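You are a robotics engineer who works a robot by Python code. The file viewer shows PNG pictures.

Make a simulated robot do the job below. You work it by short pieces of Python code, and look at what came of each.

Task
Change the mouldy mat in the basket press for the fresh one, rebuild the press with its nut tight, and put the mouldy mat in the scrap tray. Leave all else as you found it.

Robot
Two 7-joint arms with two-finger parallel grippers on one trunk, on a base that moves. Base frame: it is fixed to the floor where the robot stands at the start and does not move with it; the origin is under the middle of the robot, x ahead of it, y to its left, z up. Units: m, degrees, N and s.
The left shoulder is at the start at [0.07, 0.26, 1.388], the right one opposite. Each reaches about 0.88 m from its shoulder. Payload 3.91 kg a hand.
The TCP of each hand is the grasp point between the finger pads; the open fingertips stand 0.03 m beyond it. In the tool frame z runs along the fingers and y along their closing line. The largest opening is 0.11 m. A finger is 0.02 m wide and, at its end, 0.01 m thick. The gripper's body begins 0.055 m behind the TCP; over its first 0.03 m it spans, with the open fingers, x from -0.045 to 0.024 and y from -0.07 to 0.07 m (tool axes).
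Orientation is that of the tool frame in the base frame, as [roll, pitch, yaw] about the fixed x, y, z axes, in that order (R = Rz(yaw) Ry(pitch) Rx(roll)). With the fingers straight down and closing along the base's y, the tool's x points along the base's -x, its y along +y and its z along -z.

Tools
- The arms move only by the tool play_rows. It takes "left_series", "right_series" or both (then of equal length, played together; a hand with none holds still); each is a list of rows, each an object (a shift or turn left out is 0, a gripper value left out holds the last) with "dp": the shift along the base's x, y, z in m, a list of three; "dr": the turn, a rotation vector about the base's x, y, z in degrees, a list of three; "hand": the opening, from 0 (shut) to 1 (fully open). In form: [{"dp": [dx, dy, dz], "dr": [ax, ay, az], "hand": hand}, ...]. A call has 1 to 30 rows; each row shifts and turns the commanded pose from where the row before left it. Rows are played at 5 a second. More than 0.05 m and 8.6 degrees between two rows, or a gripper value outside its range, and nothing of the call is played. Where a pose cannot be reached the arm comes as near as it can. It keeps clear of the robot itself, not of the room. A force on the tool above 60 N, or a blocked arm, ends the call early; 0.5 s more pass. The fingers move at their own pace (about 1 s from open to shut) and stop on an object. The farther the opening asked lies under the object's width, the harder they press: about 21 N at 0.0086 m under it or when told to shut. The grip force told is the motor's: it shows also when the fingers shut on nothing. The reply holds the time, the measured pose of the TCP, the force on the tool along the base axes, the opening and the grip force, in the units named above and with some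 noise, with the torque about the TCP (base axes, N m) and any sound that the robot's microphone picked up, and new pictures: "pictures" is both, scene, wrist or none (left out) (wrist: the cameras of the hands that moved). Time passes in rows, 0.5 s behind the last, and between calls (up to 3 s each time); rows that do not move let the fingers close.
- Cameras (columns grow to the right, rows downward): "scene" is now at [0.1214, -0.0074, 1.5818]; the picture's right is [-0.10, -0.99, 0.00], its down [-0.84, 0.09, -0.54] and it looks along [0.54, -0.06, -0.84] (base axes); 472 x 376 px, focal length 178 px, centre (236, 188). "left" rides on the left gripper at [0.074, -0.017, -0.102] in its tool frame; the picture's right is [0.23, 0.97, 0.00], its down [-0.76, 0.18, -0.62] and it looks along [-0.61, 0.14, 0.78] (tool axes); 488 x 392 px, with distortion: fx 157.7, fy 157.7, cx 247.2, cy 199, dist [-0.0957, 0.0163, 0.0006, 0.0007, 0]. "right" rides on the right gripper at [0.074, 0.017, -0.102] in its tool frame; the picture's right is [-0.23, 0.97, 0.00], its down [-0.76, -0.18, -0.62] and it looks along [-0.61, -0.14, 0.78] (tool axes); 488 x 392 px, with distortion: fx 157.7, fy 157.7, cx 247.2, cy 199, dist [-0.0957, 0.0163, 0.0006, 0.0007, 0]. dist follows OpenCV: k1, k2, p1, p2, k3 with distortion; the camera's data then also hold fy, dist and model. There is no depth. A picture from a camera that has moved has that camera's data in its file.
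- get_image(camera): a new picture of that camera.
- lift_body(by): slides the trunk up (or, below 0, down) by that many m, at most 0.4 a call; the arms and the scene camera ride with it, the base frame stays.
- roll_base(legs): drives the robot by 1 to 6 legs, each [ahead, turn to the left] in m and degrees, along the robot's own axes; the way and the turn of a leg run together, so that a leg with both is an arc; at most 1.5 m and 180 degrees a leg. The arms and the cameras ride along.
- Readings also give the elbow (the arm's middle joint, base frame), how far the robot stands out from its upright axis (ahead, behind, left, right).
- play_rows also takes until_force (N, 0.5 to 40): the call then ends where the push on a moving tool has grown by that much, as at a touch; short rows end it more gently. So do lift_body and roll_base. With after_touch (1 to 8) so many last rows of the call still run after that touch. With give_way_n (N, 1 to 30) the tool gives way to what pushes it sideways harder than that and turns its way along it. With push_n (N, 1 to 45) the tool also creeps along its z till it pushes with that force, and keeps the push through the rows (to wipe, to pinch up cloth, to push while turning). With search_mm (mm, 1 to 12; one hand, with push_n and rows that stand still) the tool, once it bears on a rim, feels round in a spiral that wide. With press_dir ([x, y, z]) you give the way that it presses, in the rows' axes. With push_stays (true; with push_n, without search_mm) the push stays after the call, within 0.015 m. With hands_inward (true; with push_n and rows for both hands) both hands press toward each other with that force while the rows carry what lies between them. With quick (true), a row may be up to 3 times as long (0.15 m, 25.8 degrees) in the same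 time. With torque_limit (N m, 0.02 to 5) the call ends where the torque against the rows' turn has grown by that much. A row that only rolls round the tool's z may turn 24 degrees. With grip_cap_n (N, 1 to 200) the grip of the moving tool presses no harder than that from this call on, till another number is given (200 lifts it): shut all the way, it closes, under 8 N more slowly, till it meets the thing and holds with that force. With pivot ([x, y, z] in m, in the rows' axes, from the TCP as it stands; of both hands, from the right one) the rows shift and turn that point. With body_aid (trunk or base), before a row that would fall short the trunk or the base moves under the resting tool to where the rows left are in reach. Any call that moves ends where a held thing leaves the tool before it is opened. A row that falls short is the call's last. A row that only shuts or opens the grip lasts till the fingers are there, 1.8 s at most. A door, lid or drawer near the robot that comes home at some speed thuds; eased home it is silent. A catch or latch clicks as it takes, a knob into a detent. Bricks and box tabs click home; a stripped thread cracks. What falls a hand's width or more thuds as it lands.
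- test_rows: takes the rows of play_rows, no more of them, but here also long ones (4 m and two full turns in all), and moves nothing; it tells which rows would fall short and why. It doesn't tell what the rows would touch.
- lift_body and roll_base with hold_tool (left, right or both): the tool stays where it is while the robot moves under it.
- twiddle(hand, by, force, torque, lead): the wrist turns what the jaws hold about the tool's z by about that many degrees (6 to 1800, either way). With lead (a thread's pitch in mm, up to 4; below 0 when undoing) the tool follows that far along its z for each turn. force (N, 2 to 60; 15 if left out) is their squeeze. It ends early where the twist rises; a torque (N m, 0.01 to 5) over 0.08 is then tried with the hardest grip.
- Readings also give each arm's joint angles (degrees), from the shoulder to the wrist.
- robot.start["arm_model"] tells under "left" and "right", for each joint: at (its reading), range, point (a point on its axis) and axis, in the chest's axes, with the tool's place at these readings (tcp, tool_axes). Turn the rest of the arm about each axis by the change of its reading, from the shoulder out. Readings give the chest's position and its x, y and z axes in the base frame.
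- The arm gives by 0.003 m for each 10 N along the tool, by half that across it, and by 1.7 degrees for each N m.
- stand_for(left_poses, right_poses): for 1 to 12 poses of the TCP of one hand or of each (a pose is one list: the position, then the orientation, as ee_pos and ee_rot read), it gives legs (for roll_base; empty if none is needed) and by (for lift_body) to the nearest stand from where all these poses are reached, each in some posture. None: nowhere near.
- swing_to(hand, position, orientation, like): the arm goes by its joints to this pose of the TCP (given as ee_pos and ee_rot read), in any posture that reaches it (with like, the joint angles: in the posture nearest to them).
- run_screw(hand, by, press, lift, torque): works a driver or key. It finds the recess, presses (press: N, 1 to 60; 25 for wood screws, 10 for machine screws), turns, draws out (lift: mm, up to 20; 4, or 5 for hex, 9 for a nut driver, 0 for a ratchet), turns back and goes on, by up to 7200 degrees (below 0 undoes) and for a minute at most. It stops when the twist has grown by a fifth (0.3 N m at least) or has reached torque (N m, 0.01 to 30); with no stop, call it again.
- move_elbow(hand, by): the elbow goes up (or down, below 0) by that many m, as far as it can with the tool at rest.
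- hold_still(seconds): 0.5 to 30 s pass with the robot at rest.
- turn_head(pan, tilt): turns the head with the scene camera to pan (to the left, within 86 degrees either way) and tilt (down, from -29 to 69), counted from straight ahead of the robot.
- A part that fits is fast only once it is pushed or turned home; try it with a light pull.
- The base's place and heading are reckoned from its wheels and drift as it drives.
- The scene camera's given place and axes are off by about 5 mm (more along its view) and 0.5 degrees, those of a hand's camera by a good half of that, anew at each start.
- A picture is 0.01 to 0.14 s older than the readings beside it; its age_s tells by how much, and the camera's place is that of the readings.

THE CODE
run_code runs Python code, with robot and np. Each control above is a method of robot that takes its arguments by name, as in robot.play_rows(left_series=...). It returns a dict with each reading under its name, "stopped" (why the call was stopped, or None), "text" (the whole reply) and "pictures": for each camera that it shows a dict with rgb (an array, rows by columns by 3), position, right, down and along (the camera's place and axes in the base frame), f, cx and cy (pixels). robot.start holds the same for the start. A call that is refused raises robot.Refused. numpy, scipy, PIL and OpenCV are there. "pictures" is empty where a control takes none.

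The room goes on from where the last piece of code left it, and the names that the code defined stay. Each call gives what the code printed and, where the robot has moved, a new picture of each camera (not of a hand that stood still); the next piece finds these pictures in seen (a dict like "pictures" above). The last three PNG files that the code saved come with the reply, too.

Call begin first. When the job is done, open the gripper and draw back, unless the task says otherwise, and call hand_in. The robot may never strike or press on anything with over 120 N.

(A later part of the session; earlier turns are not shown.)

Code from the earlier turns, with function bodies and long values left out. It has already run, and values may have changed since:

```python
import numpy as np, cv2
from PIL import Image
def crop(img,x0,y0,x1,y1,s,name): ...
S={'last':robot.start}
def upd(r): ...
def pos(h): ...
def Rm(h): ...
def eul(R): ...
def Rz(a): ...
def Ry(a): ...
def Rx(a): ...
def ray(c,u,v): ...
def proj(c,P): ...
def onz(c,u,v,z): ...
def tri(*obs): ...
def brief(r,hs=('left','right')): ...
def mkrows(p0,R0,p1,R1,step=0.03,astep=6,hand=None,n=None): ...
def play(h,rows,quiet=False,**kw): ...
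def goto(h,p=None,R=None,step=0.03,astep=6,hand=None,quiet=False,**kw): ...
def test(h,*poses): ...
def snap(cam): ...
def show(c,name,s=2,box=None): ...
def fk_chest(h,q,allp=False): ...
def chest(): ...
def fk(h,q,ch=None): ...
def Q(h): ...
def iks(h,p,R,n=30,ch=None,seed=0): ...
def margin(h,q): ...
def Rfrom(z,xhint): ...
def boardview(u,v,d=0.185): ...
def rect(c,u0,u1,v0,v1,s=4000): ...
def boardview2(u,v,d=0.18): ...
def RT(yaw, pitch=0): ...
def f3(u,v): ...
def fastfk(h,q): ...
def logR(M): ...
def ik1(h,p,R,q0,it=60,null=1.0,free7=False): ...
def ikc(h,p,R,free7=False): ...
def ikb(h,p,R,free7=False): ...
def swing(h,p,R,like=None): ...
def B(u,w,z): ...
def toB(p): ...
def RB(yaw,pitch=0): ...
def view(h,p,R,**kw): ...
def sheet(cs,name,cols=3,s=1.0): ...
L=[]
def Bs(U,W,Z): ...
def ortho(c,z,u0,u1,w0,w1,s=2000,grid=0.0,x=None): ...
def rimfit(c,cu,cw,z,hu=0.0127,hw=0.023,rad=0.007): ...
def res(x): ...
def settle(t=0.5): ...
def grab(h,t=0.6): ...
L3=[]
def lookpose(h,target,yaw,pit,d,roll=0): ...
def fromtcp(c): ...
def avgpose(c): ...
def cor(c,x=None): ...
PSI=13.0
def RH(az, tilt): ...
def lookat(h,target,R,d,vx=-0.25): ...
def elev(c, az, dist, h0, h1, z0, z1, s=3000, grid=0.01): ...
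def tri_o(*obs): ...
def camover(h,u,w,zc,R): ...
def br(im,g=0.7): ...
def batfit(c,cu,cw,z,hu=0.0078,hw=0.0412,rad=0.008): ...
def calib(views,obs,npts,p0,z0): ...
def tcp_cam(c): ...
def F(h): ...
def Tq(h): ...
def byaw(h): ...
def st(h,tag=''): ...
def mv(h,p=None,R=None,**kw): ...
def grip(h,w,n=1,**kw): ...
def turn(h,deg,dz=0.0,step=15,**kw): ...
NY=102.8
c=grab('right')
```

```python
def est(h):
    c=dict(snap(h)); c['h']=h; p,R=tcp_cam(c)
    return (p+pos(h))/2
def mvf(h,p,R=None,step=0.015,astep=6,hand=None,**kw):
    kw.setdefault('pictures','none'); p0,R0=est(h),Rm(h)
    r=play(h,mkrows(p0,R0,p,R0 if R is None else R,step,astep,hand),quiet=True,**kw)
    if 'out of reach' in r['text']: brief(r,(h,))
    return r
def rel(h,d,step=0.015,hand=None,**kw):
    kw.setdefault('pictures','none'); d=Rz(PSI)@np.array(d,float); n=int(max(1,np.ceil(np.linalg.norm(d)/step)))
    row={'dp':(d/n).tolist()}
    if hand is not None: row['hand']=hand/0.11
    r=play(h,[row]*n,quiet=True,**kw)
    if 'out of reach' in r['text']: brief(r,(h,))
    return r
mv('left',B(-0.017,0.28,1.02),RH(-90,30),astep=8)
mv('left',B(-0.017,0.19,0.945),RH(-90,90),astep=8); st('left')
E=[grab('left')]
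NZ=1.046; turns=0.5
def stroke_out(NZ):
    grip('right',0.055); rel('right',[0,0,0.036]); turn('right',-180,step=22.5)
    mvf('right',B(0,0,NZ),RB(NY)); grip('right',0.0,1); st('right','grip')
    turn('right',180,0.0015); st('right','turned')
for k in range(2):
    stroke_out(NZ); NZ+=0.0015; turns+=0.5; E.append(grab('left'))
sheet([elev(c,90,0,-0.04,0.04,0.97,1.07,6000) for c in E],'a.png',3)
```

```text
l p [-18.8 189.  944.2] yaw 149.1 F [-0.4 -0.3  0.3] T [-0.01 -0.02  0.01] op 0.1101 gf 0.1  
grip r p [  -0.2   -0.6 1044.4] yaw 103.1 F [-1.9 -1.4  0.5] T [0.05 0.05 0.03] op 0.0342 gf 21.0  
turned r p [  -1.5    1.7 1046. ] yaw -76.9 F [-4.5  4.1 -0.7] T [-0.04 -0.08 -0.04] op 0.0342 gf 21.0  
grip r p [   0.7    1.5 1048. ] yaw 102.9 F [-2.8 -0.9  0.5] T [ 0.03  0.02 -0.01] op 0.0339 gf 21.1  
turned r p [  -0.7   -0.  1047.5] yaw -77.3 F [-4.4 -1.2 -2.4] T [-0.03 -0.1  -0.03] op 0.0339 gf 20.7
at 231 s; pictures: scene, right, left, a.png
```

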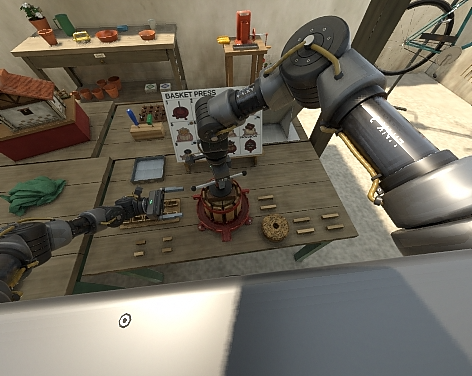

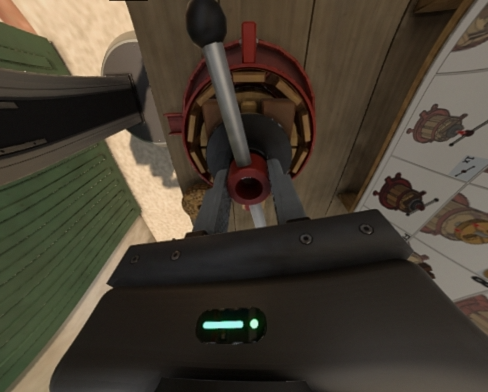

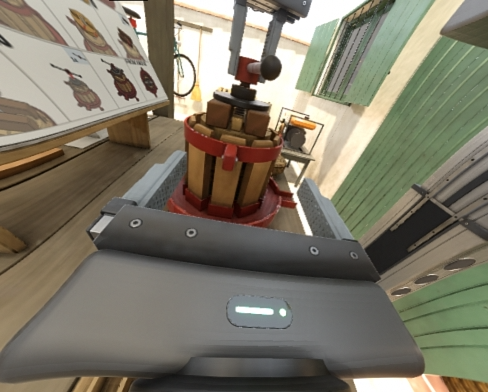

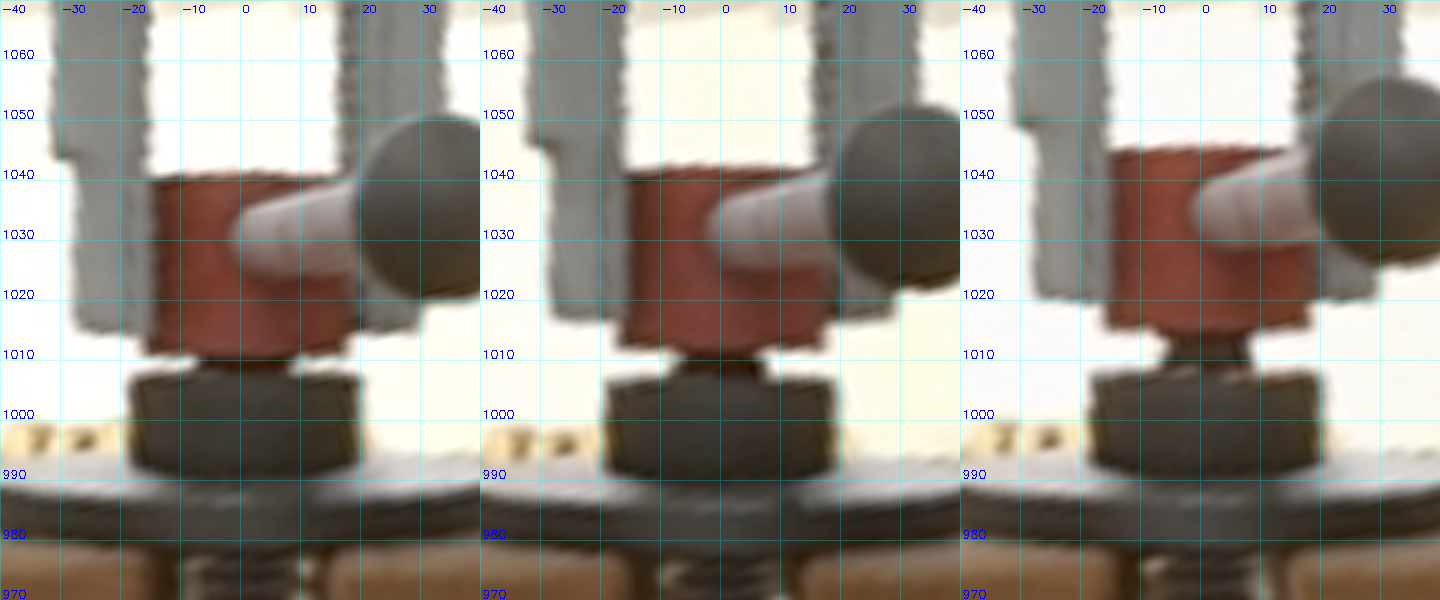

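```python
def pulltest(h='right',d=0.004):
    f0=F(h)[2]; rel(h,[0,0,d],step=0.002); f1=F(h)[2]; print('   pull',round(f0,1),round(f1,1))
    return f1
NZ=1.0505
def stroke_out(NZ):
    grip('right',0.055); rel('right',[0,0,0.036]); turn('right',-180,step=22.5)
    mvf('right',B(0,0,NZ),RB(NY)); grip('right',0.0,1); st('right','grip')
    turn('right',180,0.002); st('right','turned')
f=pulltest()
for k in range(3):
    if f>-6: break
    rel('right',[0,0,-0.004],step=0.002)
    stroke_out(NZ); NZ+=0.002; turns+=0.5; f=pulltest(); E.append(grab('left'))
print(turns)
sheet([elev(c,90,0,-0.04,0.04,0.97,1.07,6000) for c in E[-3:]],'a.png',3)
```

```text
pull -2.0 -10.8
grip r p [   0.     1.4 1049.9] yaw 102.9 F [-1.1  0.2  1. ] T [-0.05 -0.11  0.01] op 0.0345 gf 20.9  
turned r p [   0.1   -0.  1052.6] yaw -76.9 F [-0.8  3.9  0.2] T [ 0.01  0.06 -0.04] op 0.0345 gf 21.3  
   pull 0.2 -10.0
grip r p [   0.3    0.1 1054.1] yaw 103.0 F [-0.1  2.   0.1] T [ 0.06  0.06 -0.01] op 0.0343 gf 20.7  
turned r p [   1.     0.7 1054.9] yaw -77.0 F [ 3.7 -0.3  1.1] T [0.01 0.01 0.02] op 0.0343 gf 20.7  
   pull 1.1 -8.7
grip r p [  -0.2    0.5 1054.1] yaw 102.9 F [-0.2 -1.  -0.8] T [ 0.02 -0.04  0.01] op 0.0343 gf 20.5  
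turned r p [  -0.7    1.4 1054.5] yaw -76.8 F [-3.6  3.3 -2.6] T [-0.06 -0.08 -0.05] op 0.0343 gf 20.8  
   pull -2.6 -12.8
3.0
at 271 s; pictures: scene, right, left, a.png
```

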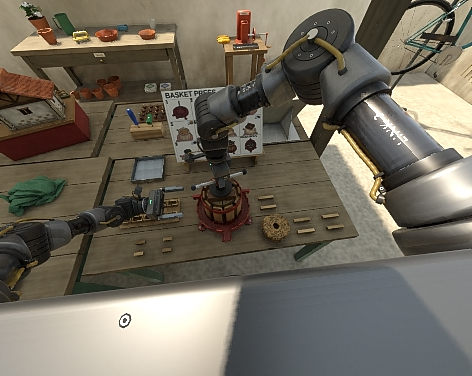

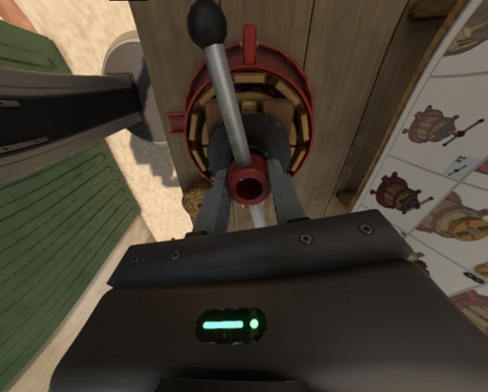

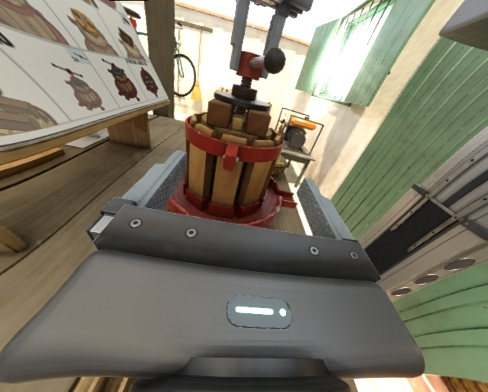

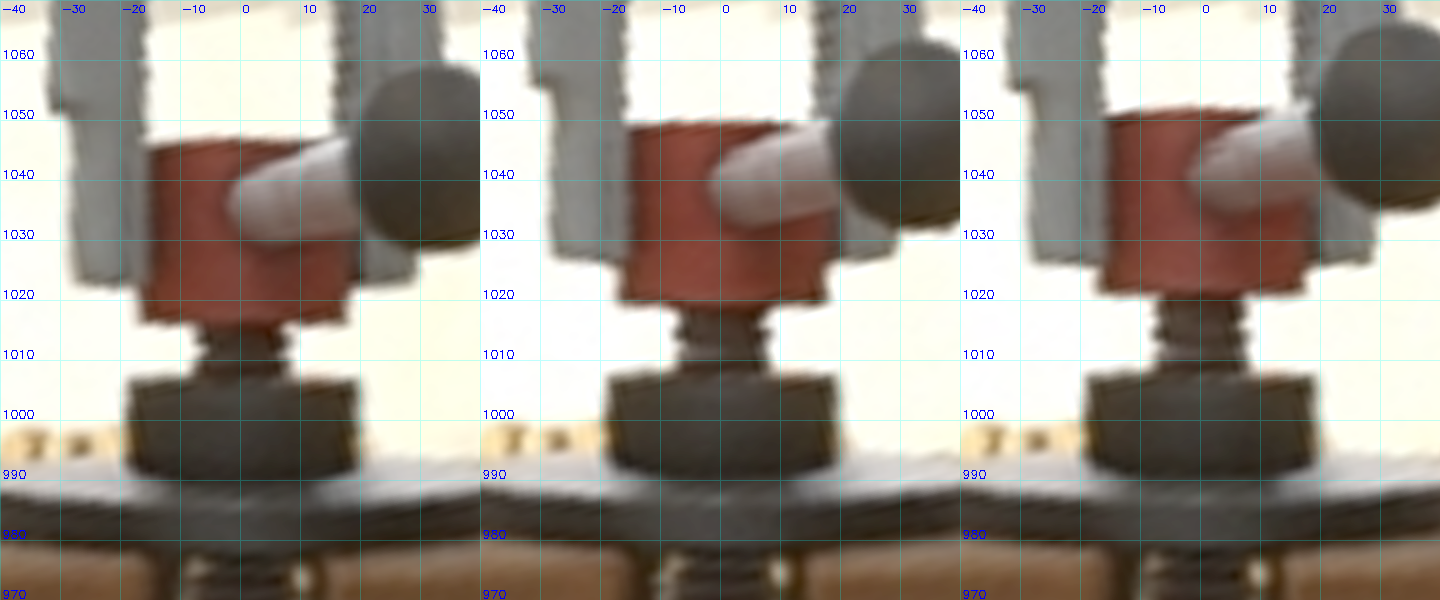

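```python
for k in range(3):
    if f>-6: break
    rel('right',[0,0,-0.004],step=0.002)
    stroke_out(NZ); NZ+=0.002; turns+=0.5; f=pulltest(); E.append(grab('left'))
print(turns,NZ)
sheet([elev(c,90,0,-0.04,0.04,0.98,1.08,6000) for c in E[-3:]],'a.png',3)
```

```text
grip r p [  -0.8    0.5 1056.4] yaw 103.1 F [ 0.2 -0.7 -0.1] T [ 0.   -0.03 -0.01] op 0.034 gf 20.8  
turned r p [   0.9    1.3 1057.1] yaw -77.2 F [ 0.  -0.3 -0.3] T [-0.05 -0.06 -0.04] op 0.034 gf 20.8  
   pull -0.3 -10.0
grip r p [   0.5   -0.6 1057.9] yaw 103.0 F [ 1.4 -0.1  0.4] T [0.   0.01 0.03] op 0.0341 gf 20.8  
turned r p [  -0.3    1.4 1059.2] yaw -77.4 F [0.6 1.9 1. ] T [-0.14 -0.07 -0.09] op 0.0341 gf 21.0  
   pull 1.0 -3.2
4.0 1.0605
at 296 s; pictures: scene, right, left, a.png
```

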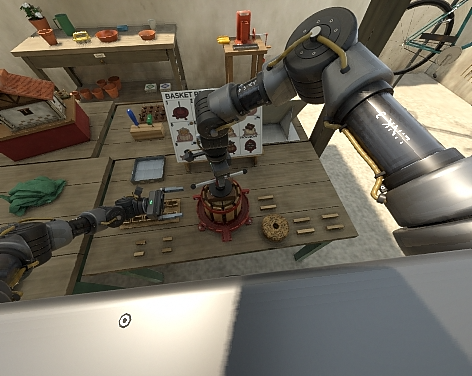

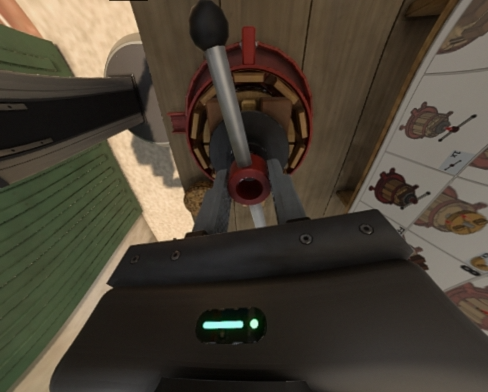

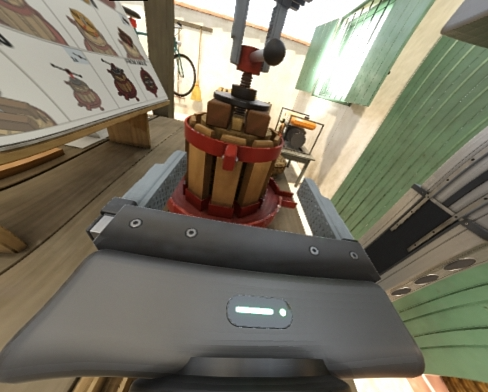

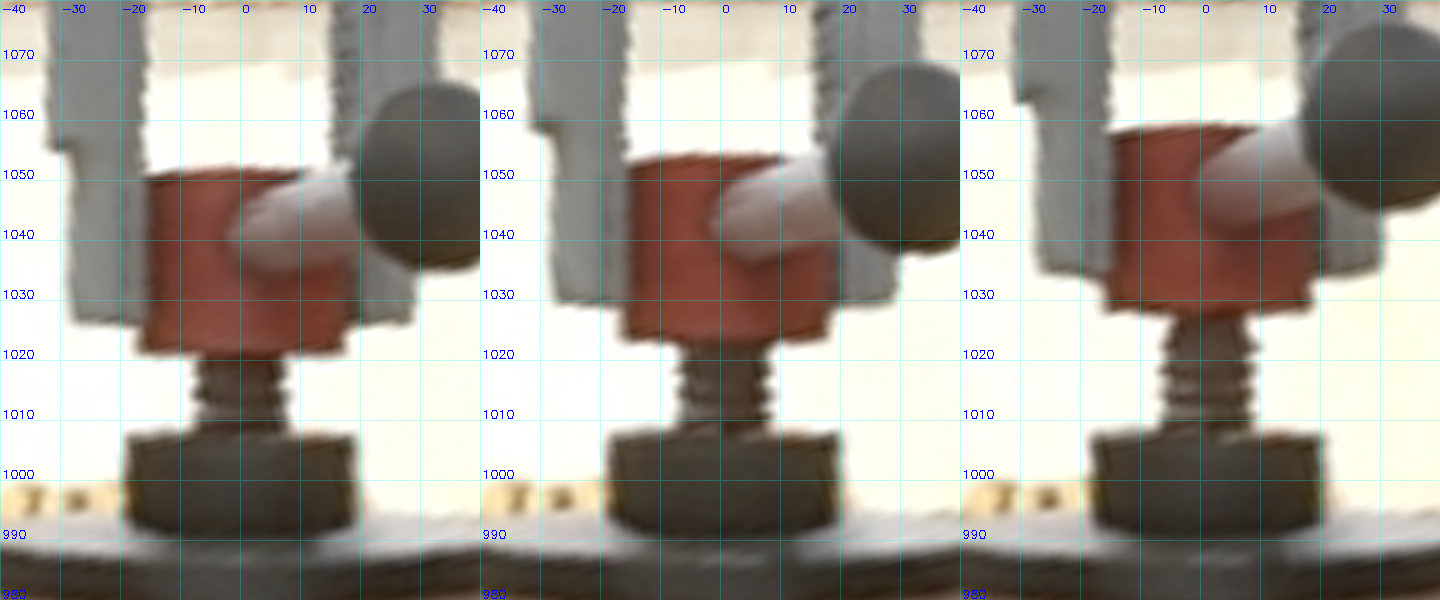

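```python
rel('right',[0,0,0.03],step=0.005,until_force=6); st('right')
c=grab('left'); Image.fromarray(elev(c,90,0,-0.04,0.04,0.98,1.10,6000)).save('a.png')
def matposes(u,w,z,ang,tilt,R0=0.0615):
    out={}
    for h,az in (('left',-90+ang),('right',90+ang)):
        R=RH(az,tilt); d=Rz(PSI+az)@np.array([1.,0,0])
        contact=B(u,w,z)-d*R0
        out[h]=(contact-R@np.array([0.01,0,0.03]),R)
    return out
for (u,w,z,ang) in ((0,0,0.835,0),(0,0,1.06,0),(-0.131,-0.224,0.80,35),(-0.131,-0.224,1.06,35),(-0.131,-0.224,0.80,55),(0.015,-0.224,0.80,60),(-0.13,0.19,0.785,-40),(-0.13,0.19,1.06,-40)):
  for tilt in (30,45,60):
    line=f'{u} {w} {z} ang{ang} t{tilt}: '
    for h,(p,R) in matposes(u,w,z,ang,tilt).items():
        o=ikb(h,p,R); line+=f' {h}:'+(f'{o[0][1]:.0f} {o[0][0].round().astype(int)}' if o else '--')
    print(line)
Image.fromarray(br(ortho(L[2],0.765,-0.22,0.4,0.08,0.6,1600,0.05),0.9)).save('b.png')
Image.fromarray(br(ortho(L[0],0.778,-0.22,0.0,0.1,0.5,3000,0.02),0.9)).save('c.png')
```

```text
r p [  -0.1    0.8 1093.5] yaw -77.4 F [-0.  -0.2 -3.4] T [-0.03 -0.02 -0.01] op 0.0341 gf 21.3  
0 0 0.835 ang0 t30:  left:40 [  63   24 -107   76  -33    1 -131] right:39 [  64   19 -108   72  -34    5 -132]
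0 0 0.835 ang0 t45:  left:37 [  58   27 -108   71  -19   16 -135] right:36 [  60   22 -110   67  -20   20 -136]
0 0 0.835 ang0 t60:  left:37 [  53   27 -110   61   -3   35 -134] right:35 [  54   22 -112   55   -4   38 -134]
0 0 1.06 ang0 t30:  left:38 [  89   32 -105  105  -46    3 -106] right:38 [  89   28 -106  101  -46    6 -108]
0 0 1.06 ang0 t45:  left:40 [  80   40 -100  104  -35    8 -116] right:44 [  81   35 -102  100  -35   11 -117]
0 0 1.06 ang0 t60:  left:43 [  72   44 -100  101  -20   18 -123] right:46 [  74   39 -101   97  -21   21 -123]
-0.131 -0.224 0.8 ang35 t30:  left:22 [  35   -1  -96   81  -21  -54 -109] right:12 [ 50  34 -81  58 -69   9 160]
-0.131 -0.224 0.8 ang35 t45:  left:26 [  31    3 -105   82   13  -44 -131] right:17 [  57   21 -116   31  -60   55  155]
-0.131 -0.224 0.8 ang35 t60:  left:27 [  24    4 -108   74   32  -25 -141] right:--
-0.131 -0.224 1.06 ang35 t30:  left:4 [   7  -19  -50  117  -18 -107 -167] right:13 [ 100   48 -122  105  -54   29 -159]
-0.131 -0.224 1.06 ang35 t45:  left:15 [   8   -8  -53  122  -29  -88 -150] right:7 [  99   46 -130   95  -45   47 -165]
-0.131 -0.224 1.06 ang35 t60:  left:18 [  51    2 -118  122   55  -70 -154] right:8 [  95   42 -139   84  -31   67 -164]
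-0.131 -0.224 0.8 ang55 t30:  left:17 [  26   -6  -95   77    3  -68 -116] right:19 [  62   21 -109   47  -65   26  150]
-0.131 -0.224 0.8 ang55 t45:  left:16 [  28   -7 -116   74   35  -60 -124] right:10 [  39    5   33   20  -36 -105   50]
-0.131 -0.224 0.8 ang55 t60:  left:15 [  15   -8 -110   61   54  -34 -143] right:--
0.015 -0.224 0.8 ang60 t30:  left:11 [  34  -12  -82   56  -13  -55 -110] right:--
0.015 -0.224 0.8 ang60 t45:  left:13 [  36  -10 -103   58   11  -49 -108] right:--
0.015 -0.224 0.8 ang60 t60:  left:11 [  28  -12 -106   46   37  -34 -122] right:--
-0.13 0.19 0.785 ang-40 t30:  left:12 [ 47  32 -79  58 -69   6 160] right:24 [  33    1  -99   82  -16  -55 -112]
-0.13 0.19 0.785 ang-40 t45:  left:17 [  55   20 -113   31  -61   51  155] right:28 [  28    5 -107   81   18  -43 -133]
-0.13 0.19 0.785 ang-40 t60:  left:-- right:28 [  22    5 -108   72   35  -23 -142]
-0.13 0.19 1.06 ang-40 t30:  left:15 [  99   48 -120  108  -55   26 -157] right:5 [   8  -15  -54  121  -12 -108 -167]
-0.13 0.19 1.06 ang-40 t45:  left:9 [  97   47 -127   98  -46   44 -163] right:18 [  11   -3  -60  126  -20  -89 -150]
-0.13 0.19 1.06 ang-40 t60:  left:9 [  94   43 -136   88  -33   64 -163] right:18 [ -7  -4 -61 126  26 -62 154]
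at 298 s; pictures: scene, right, a.png, b.png, c.png
```

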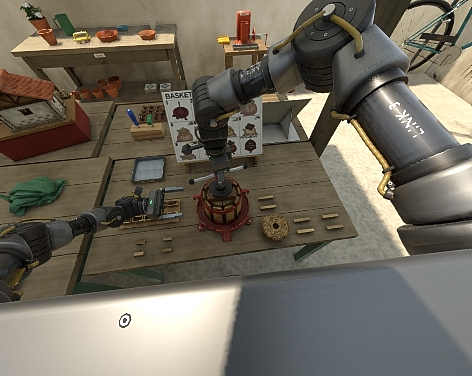

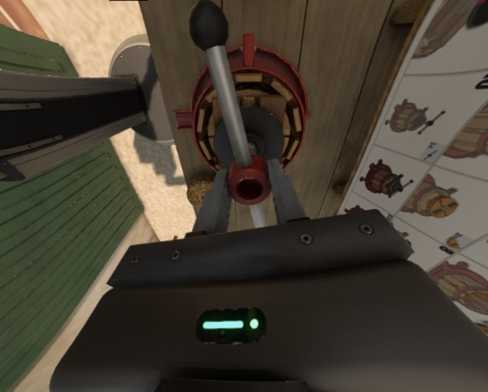

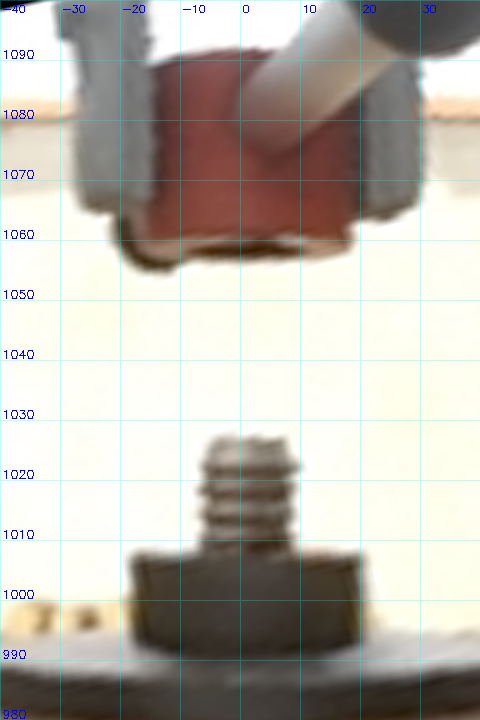

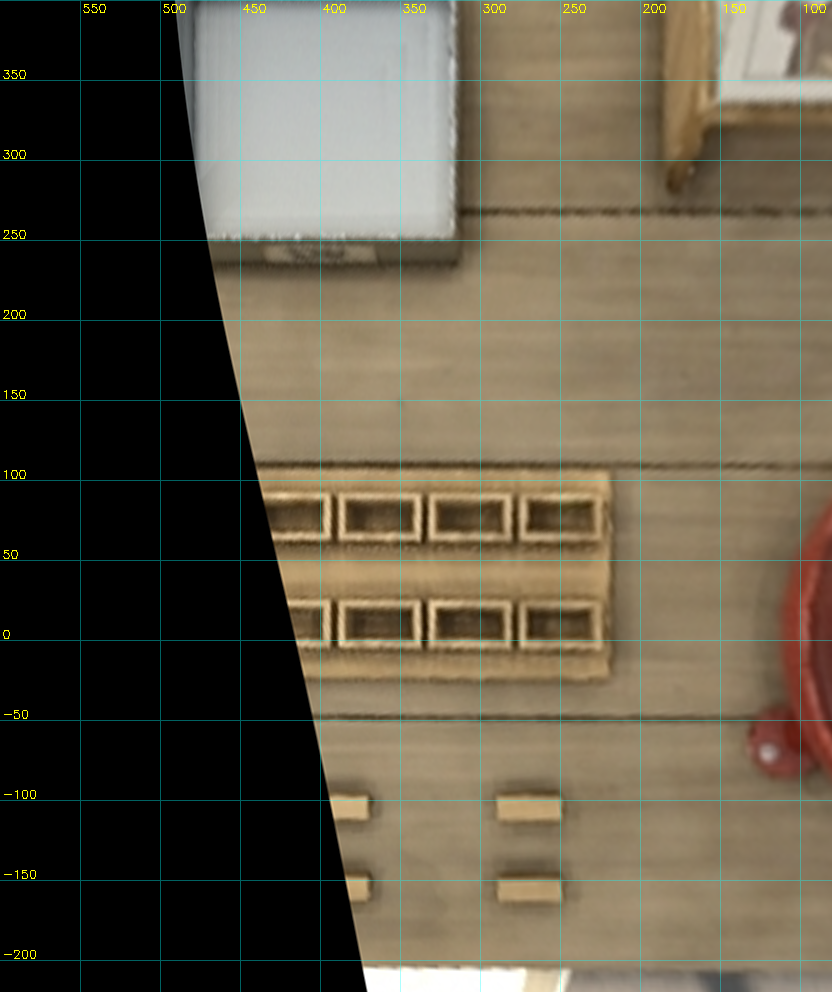

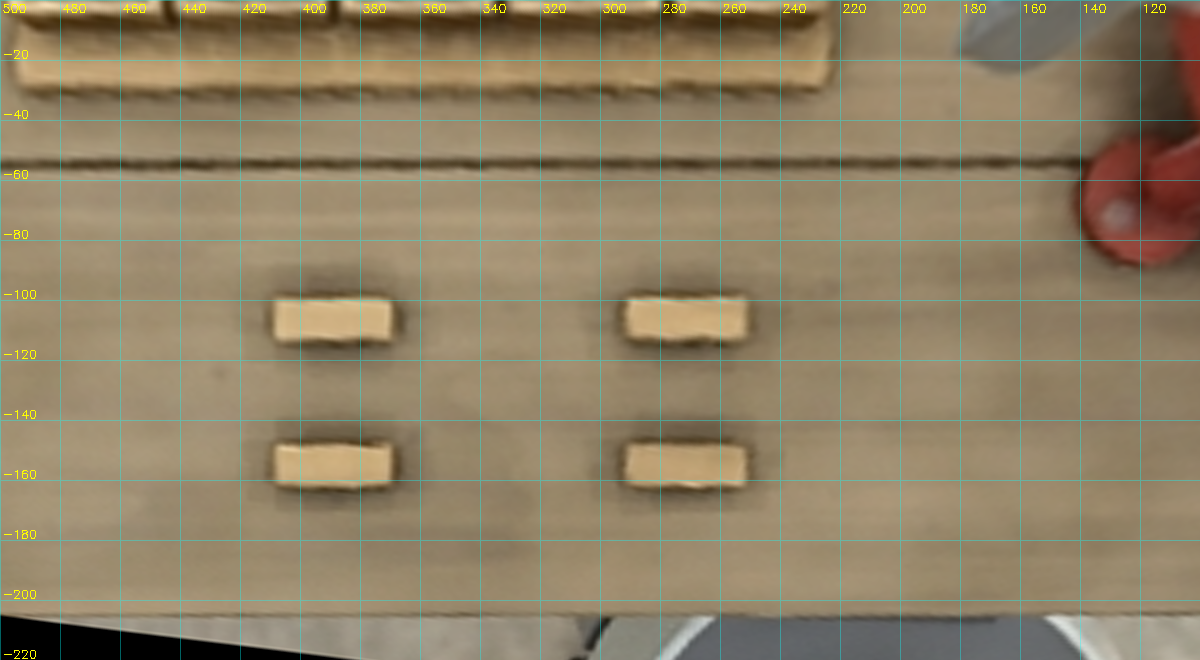

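```python
mv('left',B(-0.017,0.26,1.04),RH(-90,50))
mv('left',B(-0.02,0.30,1.10),RB(-270))
mv('right',B(0.0,-0.25,1.11),RB(270))
r=upd(robot.lift_body(by=-0.06)); brief(r); print(r['chest position'])
mv('right',B(0.02,-0.48,0.95),RB(270))
mv('right',B(0.02,-0.48,0.815),RB(270),step=0.025); st('right')
rel('right',[0,0,-0.03],step=0.003,until_force=4); st('right')
c=grab('right')
```

```text
t 306.9 stopped: None
  left [0.5368, 0.3103, 1.042] [179.8, -0.6, -77.0] F [-0.3, -0.2, 0.1] T [-0.01, -0.02, -0.03] open 0.1101 gf 0.1 J [106.4, 42.2, -121.2, 112.8, -66.7, 3.9, -110.0]
  right [0.6817, -0.2205, 1.0535] [179.8, -0.2, 103.4] F [-1.3, 0.4, -3.2] T [0.01, -0.01, -0.04] open 0.0341 gf 21.1 J [109.8, 27.6, -126.5, 105.1, -59.4, 10.2, -107.7]
[0.127, -0.087, 1.3284]
 r p [  17.7 -479.6  812.9] yaw -90.1 F [-0.1 -1.  -2.8] T [-0.02 -0.01 -0.02] op 0.0341 gf 21.2  
t 313.4 stopped: stopped in row 9 (right hand): the force on the tool changed by as much as was asked; the commanded pose now lies on the row's line, as far along as the tool got
  right [0.7508, -0.4394, 0.7964] [-179.9, 0.0, 102.8] F [0.3, -0.2, -3.1] T [0.03, -0.05, 0.01] open 0.0341 gf 21.1 J [74.9, 37.7, -128.3, 58.0, -42.5, 12.1, -152.0]
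  > right joints allow a turn about the tool's z of: [360.0, -30.0]
  > stopped in row 9 (right hand): the force on the tool changed by as much as was asked; the commanded pose now lies on the row's line, as far along as the tool got
 r p [  18.5 -479.2  796.4] yaw -90.2 F [ 0.2 -0.3 -3.1] T [ 0.02 -0.06  0.01] op 0.0341 gf 21.1 stopped in row 9 (right hand): the force on the tool changed by as much as was asked; the commanded pose now lies on the row's line, as far along as the tool got ["stopped in row 9 (right hand): the force on the tool changed by as much as was asked; the commanded pose now lies on the row's line, as far along as the tool got"]
at 314 s; pictures: scene, right, left
```

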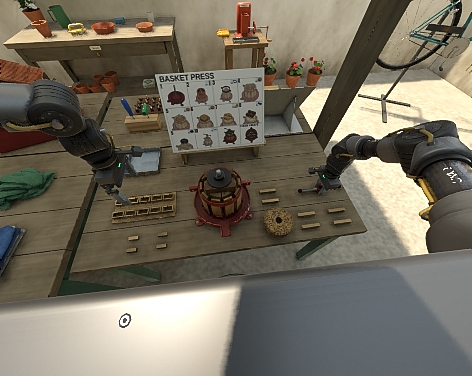

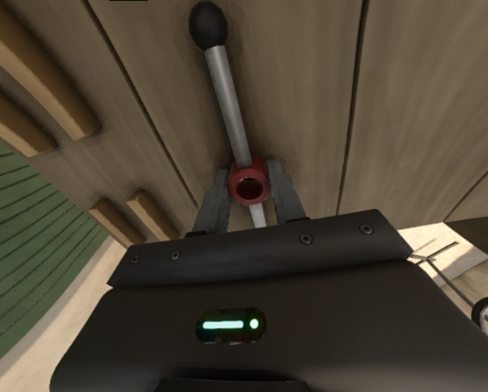

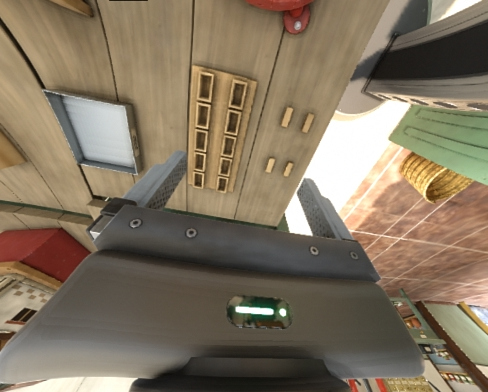

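```python
def play(h,rows,quiet=False,**kw):
    for i in range(0,len(rows),30):
        r=upd(robot.play_rows(**{h+'_series':rows[i:i+30]},**kw))
        if r['stopped']: break
    if not quiet or (r['stopped'] and 'as much as was asked' not in r['stopped']): brief(r,(h,))
    return r
def st(h,tag=''):
    r=S['last']; extra=[l for l in r['text'].split('\n') if not l.startswith(('clock','left_','right_','trunk travel','robot x','stands out','chest ','head pan','at ','left joints allow','right joints allow','stopped in row'))]
    print(tag,h[0],'p',(toB(pos(h))*1000).round(1),'yaw %.1f'%byaw(h),'F',F(h).round(1),'T',Tq(h).round(2),'op',r[h+'_opening'],'gf',r[h+'_finger_force'],('TOUCH' if 'as much as was asked' in r['stopped'] else r['stopped']) if r['stopped'] else '',extra or '')
def setdown(h,d=0.03,f=3,extra=0.001):
    r=rel(h,[0,0,-d],step=0.003,until_force=f); st(h,'down')
    if r['stopped'] and extra: rel(h,[0,0,-extra]); st(h,'seat')
    return bool(r['stopped'])
rel('right',[0,0,-0.001]); st('right')
PARK={'nut':(toB(est('right')),270)}
grip('right',0.06); rel('right',[0,0,0.06],step=0.02); c=grab('right'); show(c,'a.png',2)
mv('right',B(0.0,-0.3,1.08),RB(180)); mv('right',B(0,0,1.08),RB(180))
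mvf('right',B(0,0,1.024),RB(180)); st('right')
grip('right',0,2); st('right','grip')
rel('right',[0,0,0.055],step=0.005,until_force=10); st('right','lift')
c=grab('right'); print(PARK)
```

```text
r p [  18.7 -479.4  796.3] yaw -90.2 F [-0.1 -0.6 -1.1] T [ 0.   -0.03 -0.02] op 0.0341 gf 21.3  
 r p [   1.7    0.  1024.1] yaw 179.8 F [-0.1  0.7 -0.3] T [0. 0. 0.] op 0.0602 gf 0.0  
grip r p [   1.3   -0.  1024.1] yaw 179.8 F [-1.6 -0.1 -0.2] T [ 0.03 -0.03 -0.02] op 0.0396 gf 21.0  
lift r p [   1.     0.4 1079. ] yaw 179.8 F [ 0.1 -0.5 -4.2] T [ 0.01 -0.01 -0.01] op 0.0396 gf 21.1  
{'nut': (array([ 0.0188, -0.4798,  0.796 ]), 270)}
at 328 s; pictures: scene, right, a.png
```

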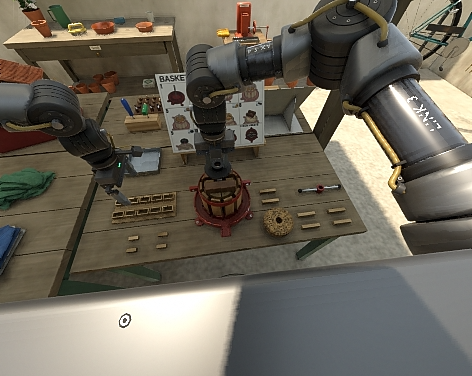

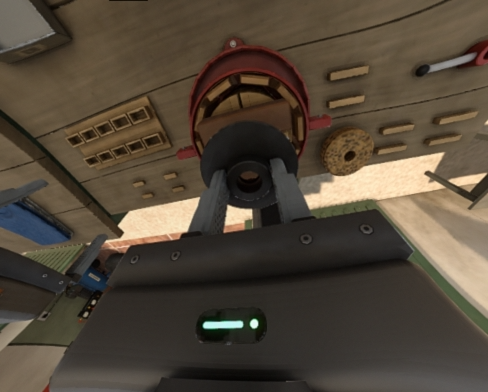

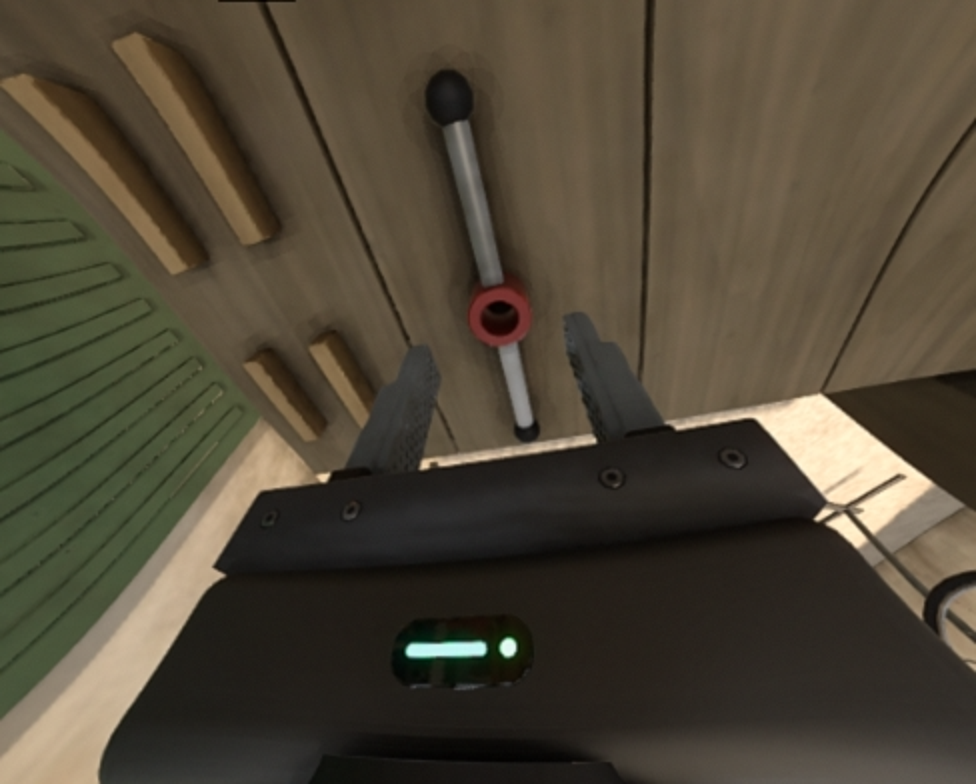

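```python
rel('right',[0,0,0.015])
mv('right',B(0.06,-0.3,1.09),RB(180)); mv('right',B(0.11,-0.40,0.9),RB(180)); mv('right',B(0.11,-0.40,0.818),RB(180),step=0.025)
if setdown('right'):
    PARK['plate']=(toB(est('right')),180)
    grip('right',0.065); rel('right',[0,0,0.08],step=0.02)
    mv('right',B(0.0,-0.30,1.08),RB(180),hand=1)
mv('left',B(-0.02,0.2,1.12),RB(-180),astep=8)
T2=view('left',camover('left',0,0,1.19,RB(-180,-15)),RB(-180,-15))
Image.fromarray(np.hstack([br(ortho(T2,0.982,-0.07,0.07,-0.08,0.08,5000,0.01)),br(ortho(T2,0.970,-0.07,0.07,-0.08,0.08,5000,0.01))])).save('a.png')
```

```text
down r p [ 106.7 -400.4  799.6] yaw 179.8 F [-0.1  0.7 -3.8] T [-0.05 -0.02  0.02] op 0.0396 gf 20.7 TOUCH 
seat r p [ 106.8 -402.   800. ] yaw 179.8 F [ 1.2  0.2 -1.8] T [-0.07  0.01  0.  ] op 0.0396 gf 21.2
at 348 s; pictures: scene, right, left, a.png
```

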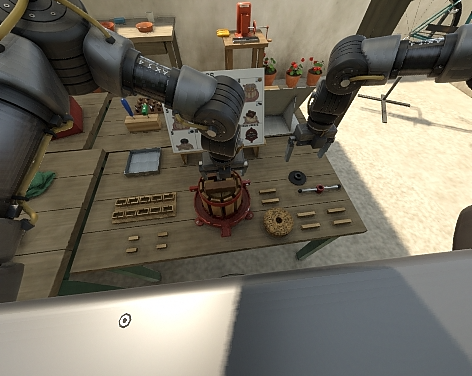

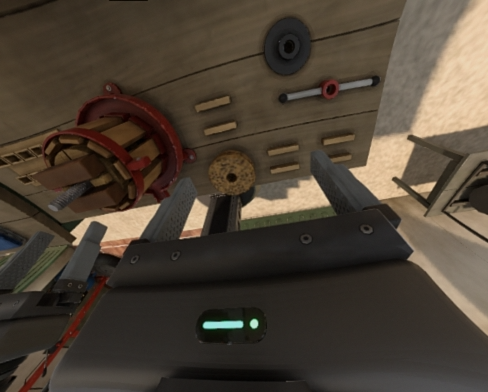

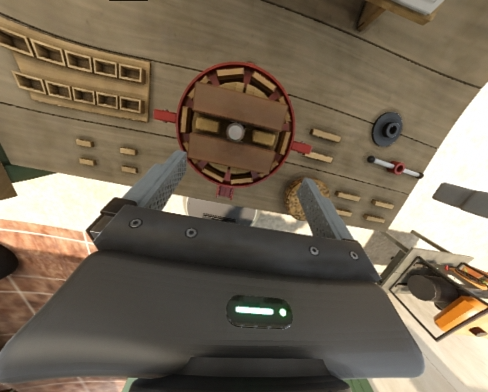

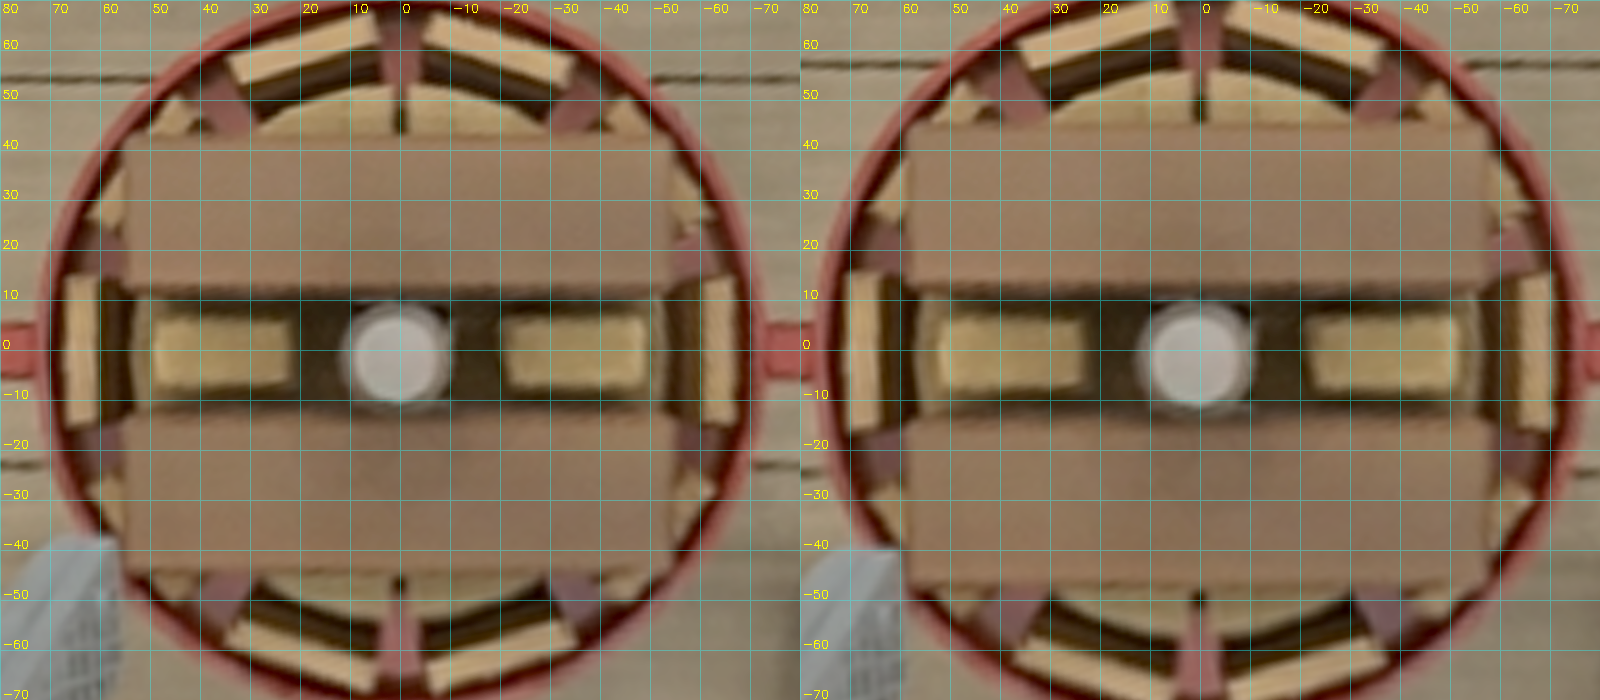

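```python
Image.fromarray(br(ortho(L3[11],0.761,-0.22,0.2,0.1,0.7,1600,0.05),0.9)).save('a.png')
mv('left',B(-0.028,0.023,1.10),RB(-90),hand=0.042/0.11,astep=8)
mvf('left',B(-0.0285,0.024,1.025),RB(-90)); st('left')
c=grab('left'); show(c,'b.png',4,(120,60,380,260))
```

```text
l p [ -28.6   22.7 1023.4] yaw -89.8 F [ 0.1 -0.4 -0.7] T [0.01 0.01 0.01] op 0.0421 gf 0.0
at 354 s; pictures: scene, left, a.png, b.png
```

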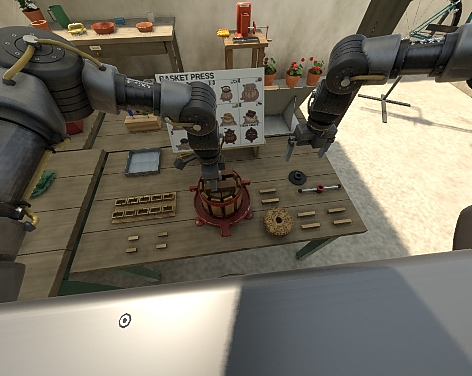

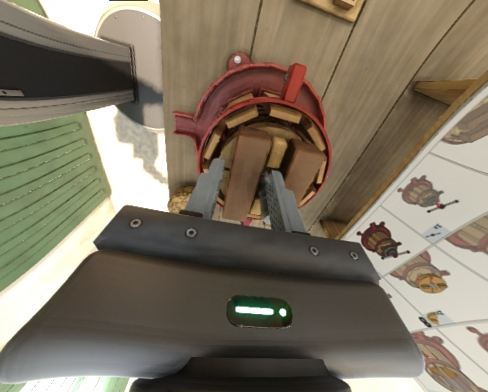

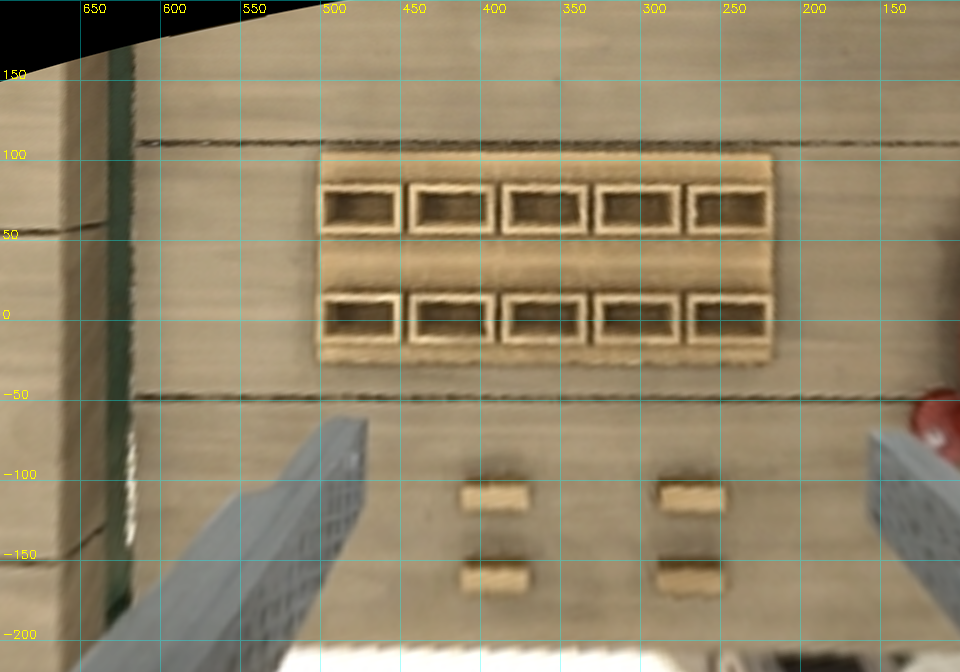

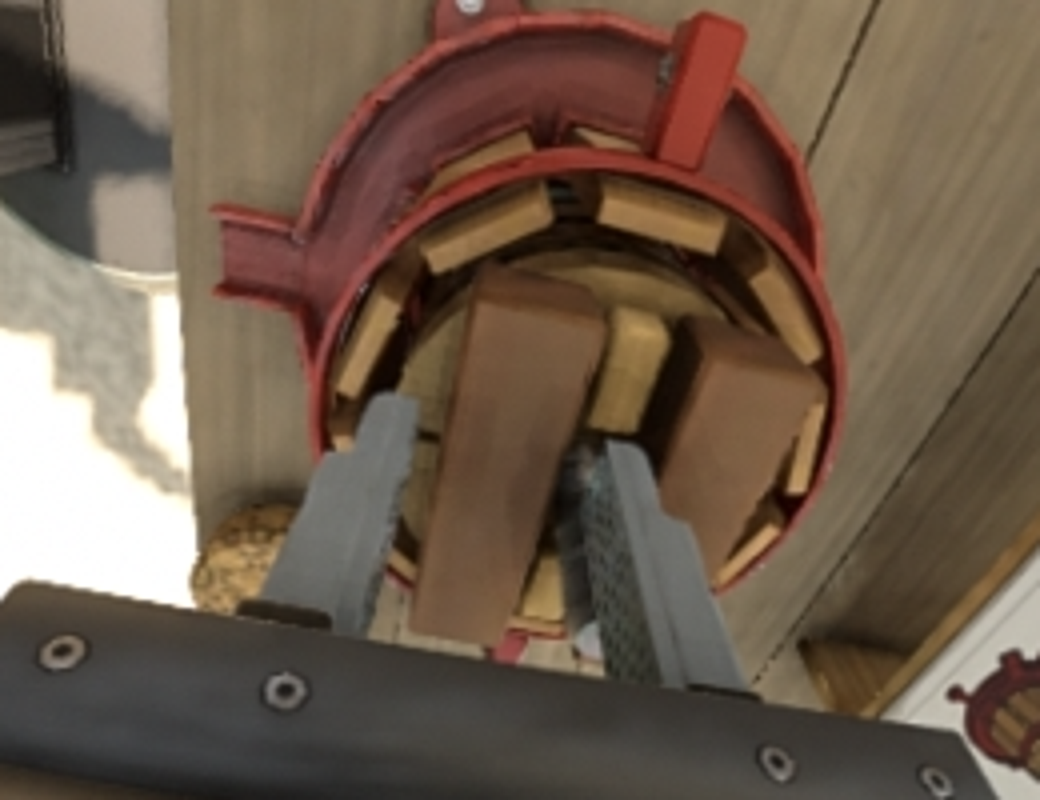

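```python
rel('left',[0,0,-0.028],step=0.003,until_force=2.5); st('left','touch'); print(toB(est('left')))
rel('left',[0,0,0.001]); grip('left',0,2); st('left','grip')
GB={'front':toB(est('left'))}
rel('left',[0,0,0.02],step=0.005); st('left','lift')
c=grab('left'); show(c,'b.png',4,(120,60,380,260))
```

```text
touch l p [ -29.2   23.7 1000.3] yaw -89.8 F [0.7 0.4 0.9] T [ 0.05 -0.01  0.01] op 0.042 gf 0.1 TOUCH 
[-0.0289  0.0228  1.0001]
grip l p [ -28.9   22.  1000.6] yaw -89.8 F [0.9 0.1 0.8] T [-0.01 -0.02  0.03] op 0.0313 gf 20.6  
lift l p [ -29.4   23.  1020.4] yaw -89.8 F [-0.   0.3 -0.8] T [0.02 0.03 0.  ] op 0.0313 gf 20.8
at 359 s; pictures: scene, left, b.png
```

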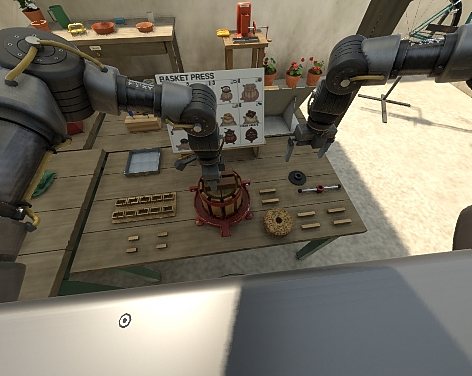

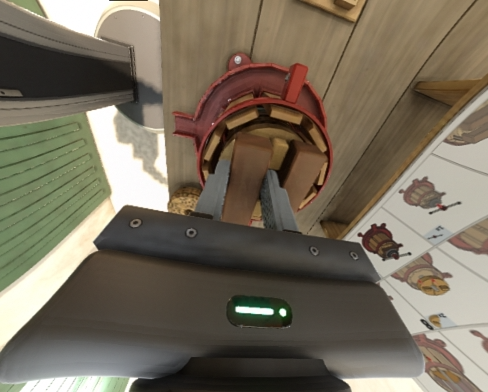

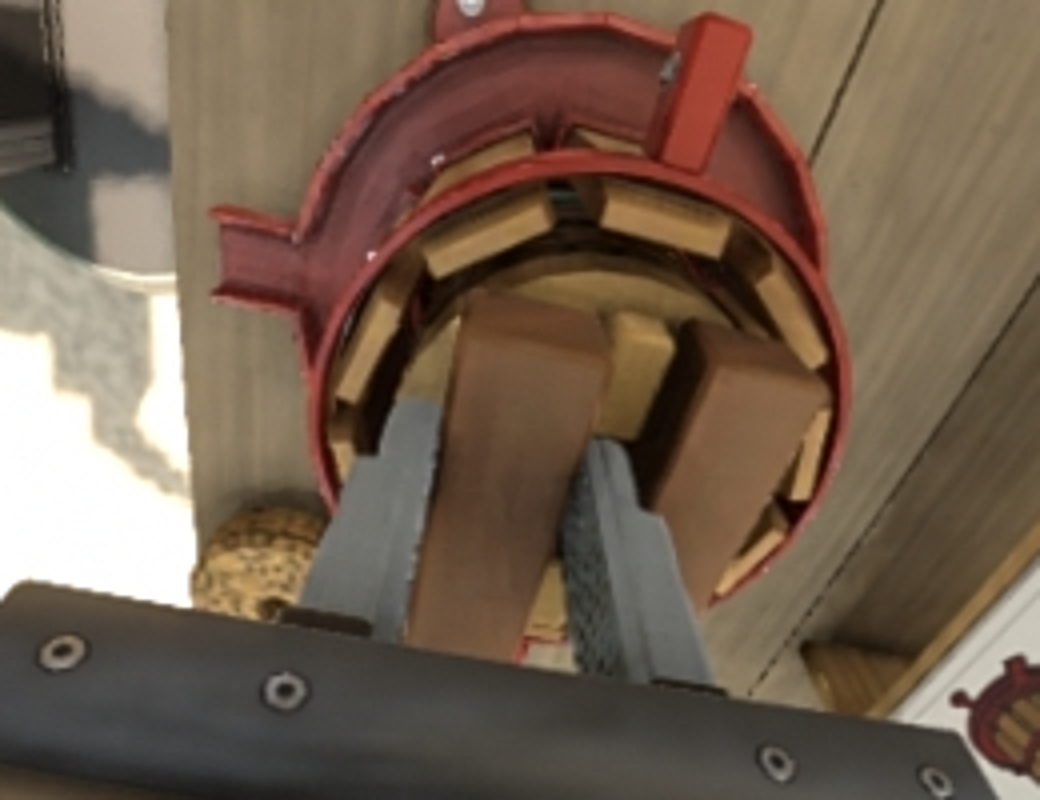

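```python
def park_left(name,u,w,ztouch,yaw,op,zc=1.09):
    p=toB(pos('left')); mv('left',B(p[0],p[1],zc),RB(yaw),step=0.02)
    mv('left',B((p[0]+u)/2,max(0.2,w*0.5),zc),RB(yaw)); mv('left',B(u,w,ztouch+0.12),RB(yaw)); mvf('left',B(u,w,ztouch+0.012),RB(yaw),step=0.025)
    if setdown('left',0.025,2.5,0.0005):
        PARK[name]=(toB(est('left')),yaw); grip('left',op); rel('left',[0,0,0.10],step=0.02); return True
ok=park_left('blockF',-0.155,0.545,0.8095,-90,0.045)
if ok:
    mv('left',B(-0.03,0.25,1.09),RB(-90),hand=0.042/0.11); mv('left',B(0.028,0.024,1.09),RB(-90))
    mvf('left',B(0.0278,0.024,1.015),RB(-90)); st('left')
    rel('left',[0,0,-0.02],step=0.003,until_force=2.5); st('left','touch')
    if toB(pos('left'))[2]<1.004:
        rel('left',[0,0,0.001]); grip('left',0,2); st('left','grip'); GB['back']=toB(est('left'))
        rel('left',[0,0,0.02],step=0.005); st('left','lift')
        park_left('blockB',-0.085,0.545,0.8095,-90,0.045)
print(PARK,GB)
```

```text
t 361.8 stopped: stopped in row 4 (left hand): the held thing left the tool; the commanded pose is now the measured one
  left [0.5597, 0.1012, 1.0906] [179.8, 0.1, 102.7] F [0.3, -0.5, 0.5] T [-0.01, 0.01, 0.02] open 0.0 gf 16.7 J [107.1, 15.0, -107.5, 112.8, -71.6, 10.0, 98.6]
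  > left joints allow a turn about the tool's z of: [280.0, -70.0]
  > stopped in row 4 (left hand): the held thing left the tool; the commanded pose is now the measured one
down l p [-153.5  545.2  794.9] yaw -89.9 F [ 0.5 -0.3 -0.5] T [-0.03  0.06 -0.02] op 0.0 gf 16.5  
{'nut': (array([ 0.0188, -0.4798,  0.796 ]), 270), 'plate': (array([ 0.1069, -0.4014,  0.7992]), 180)} {'front': array([-0.0292,  0.0219,  1.0009])}
at 370 s; pictures: scene, left
```

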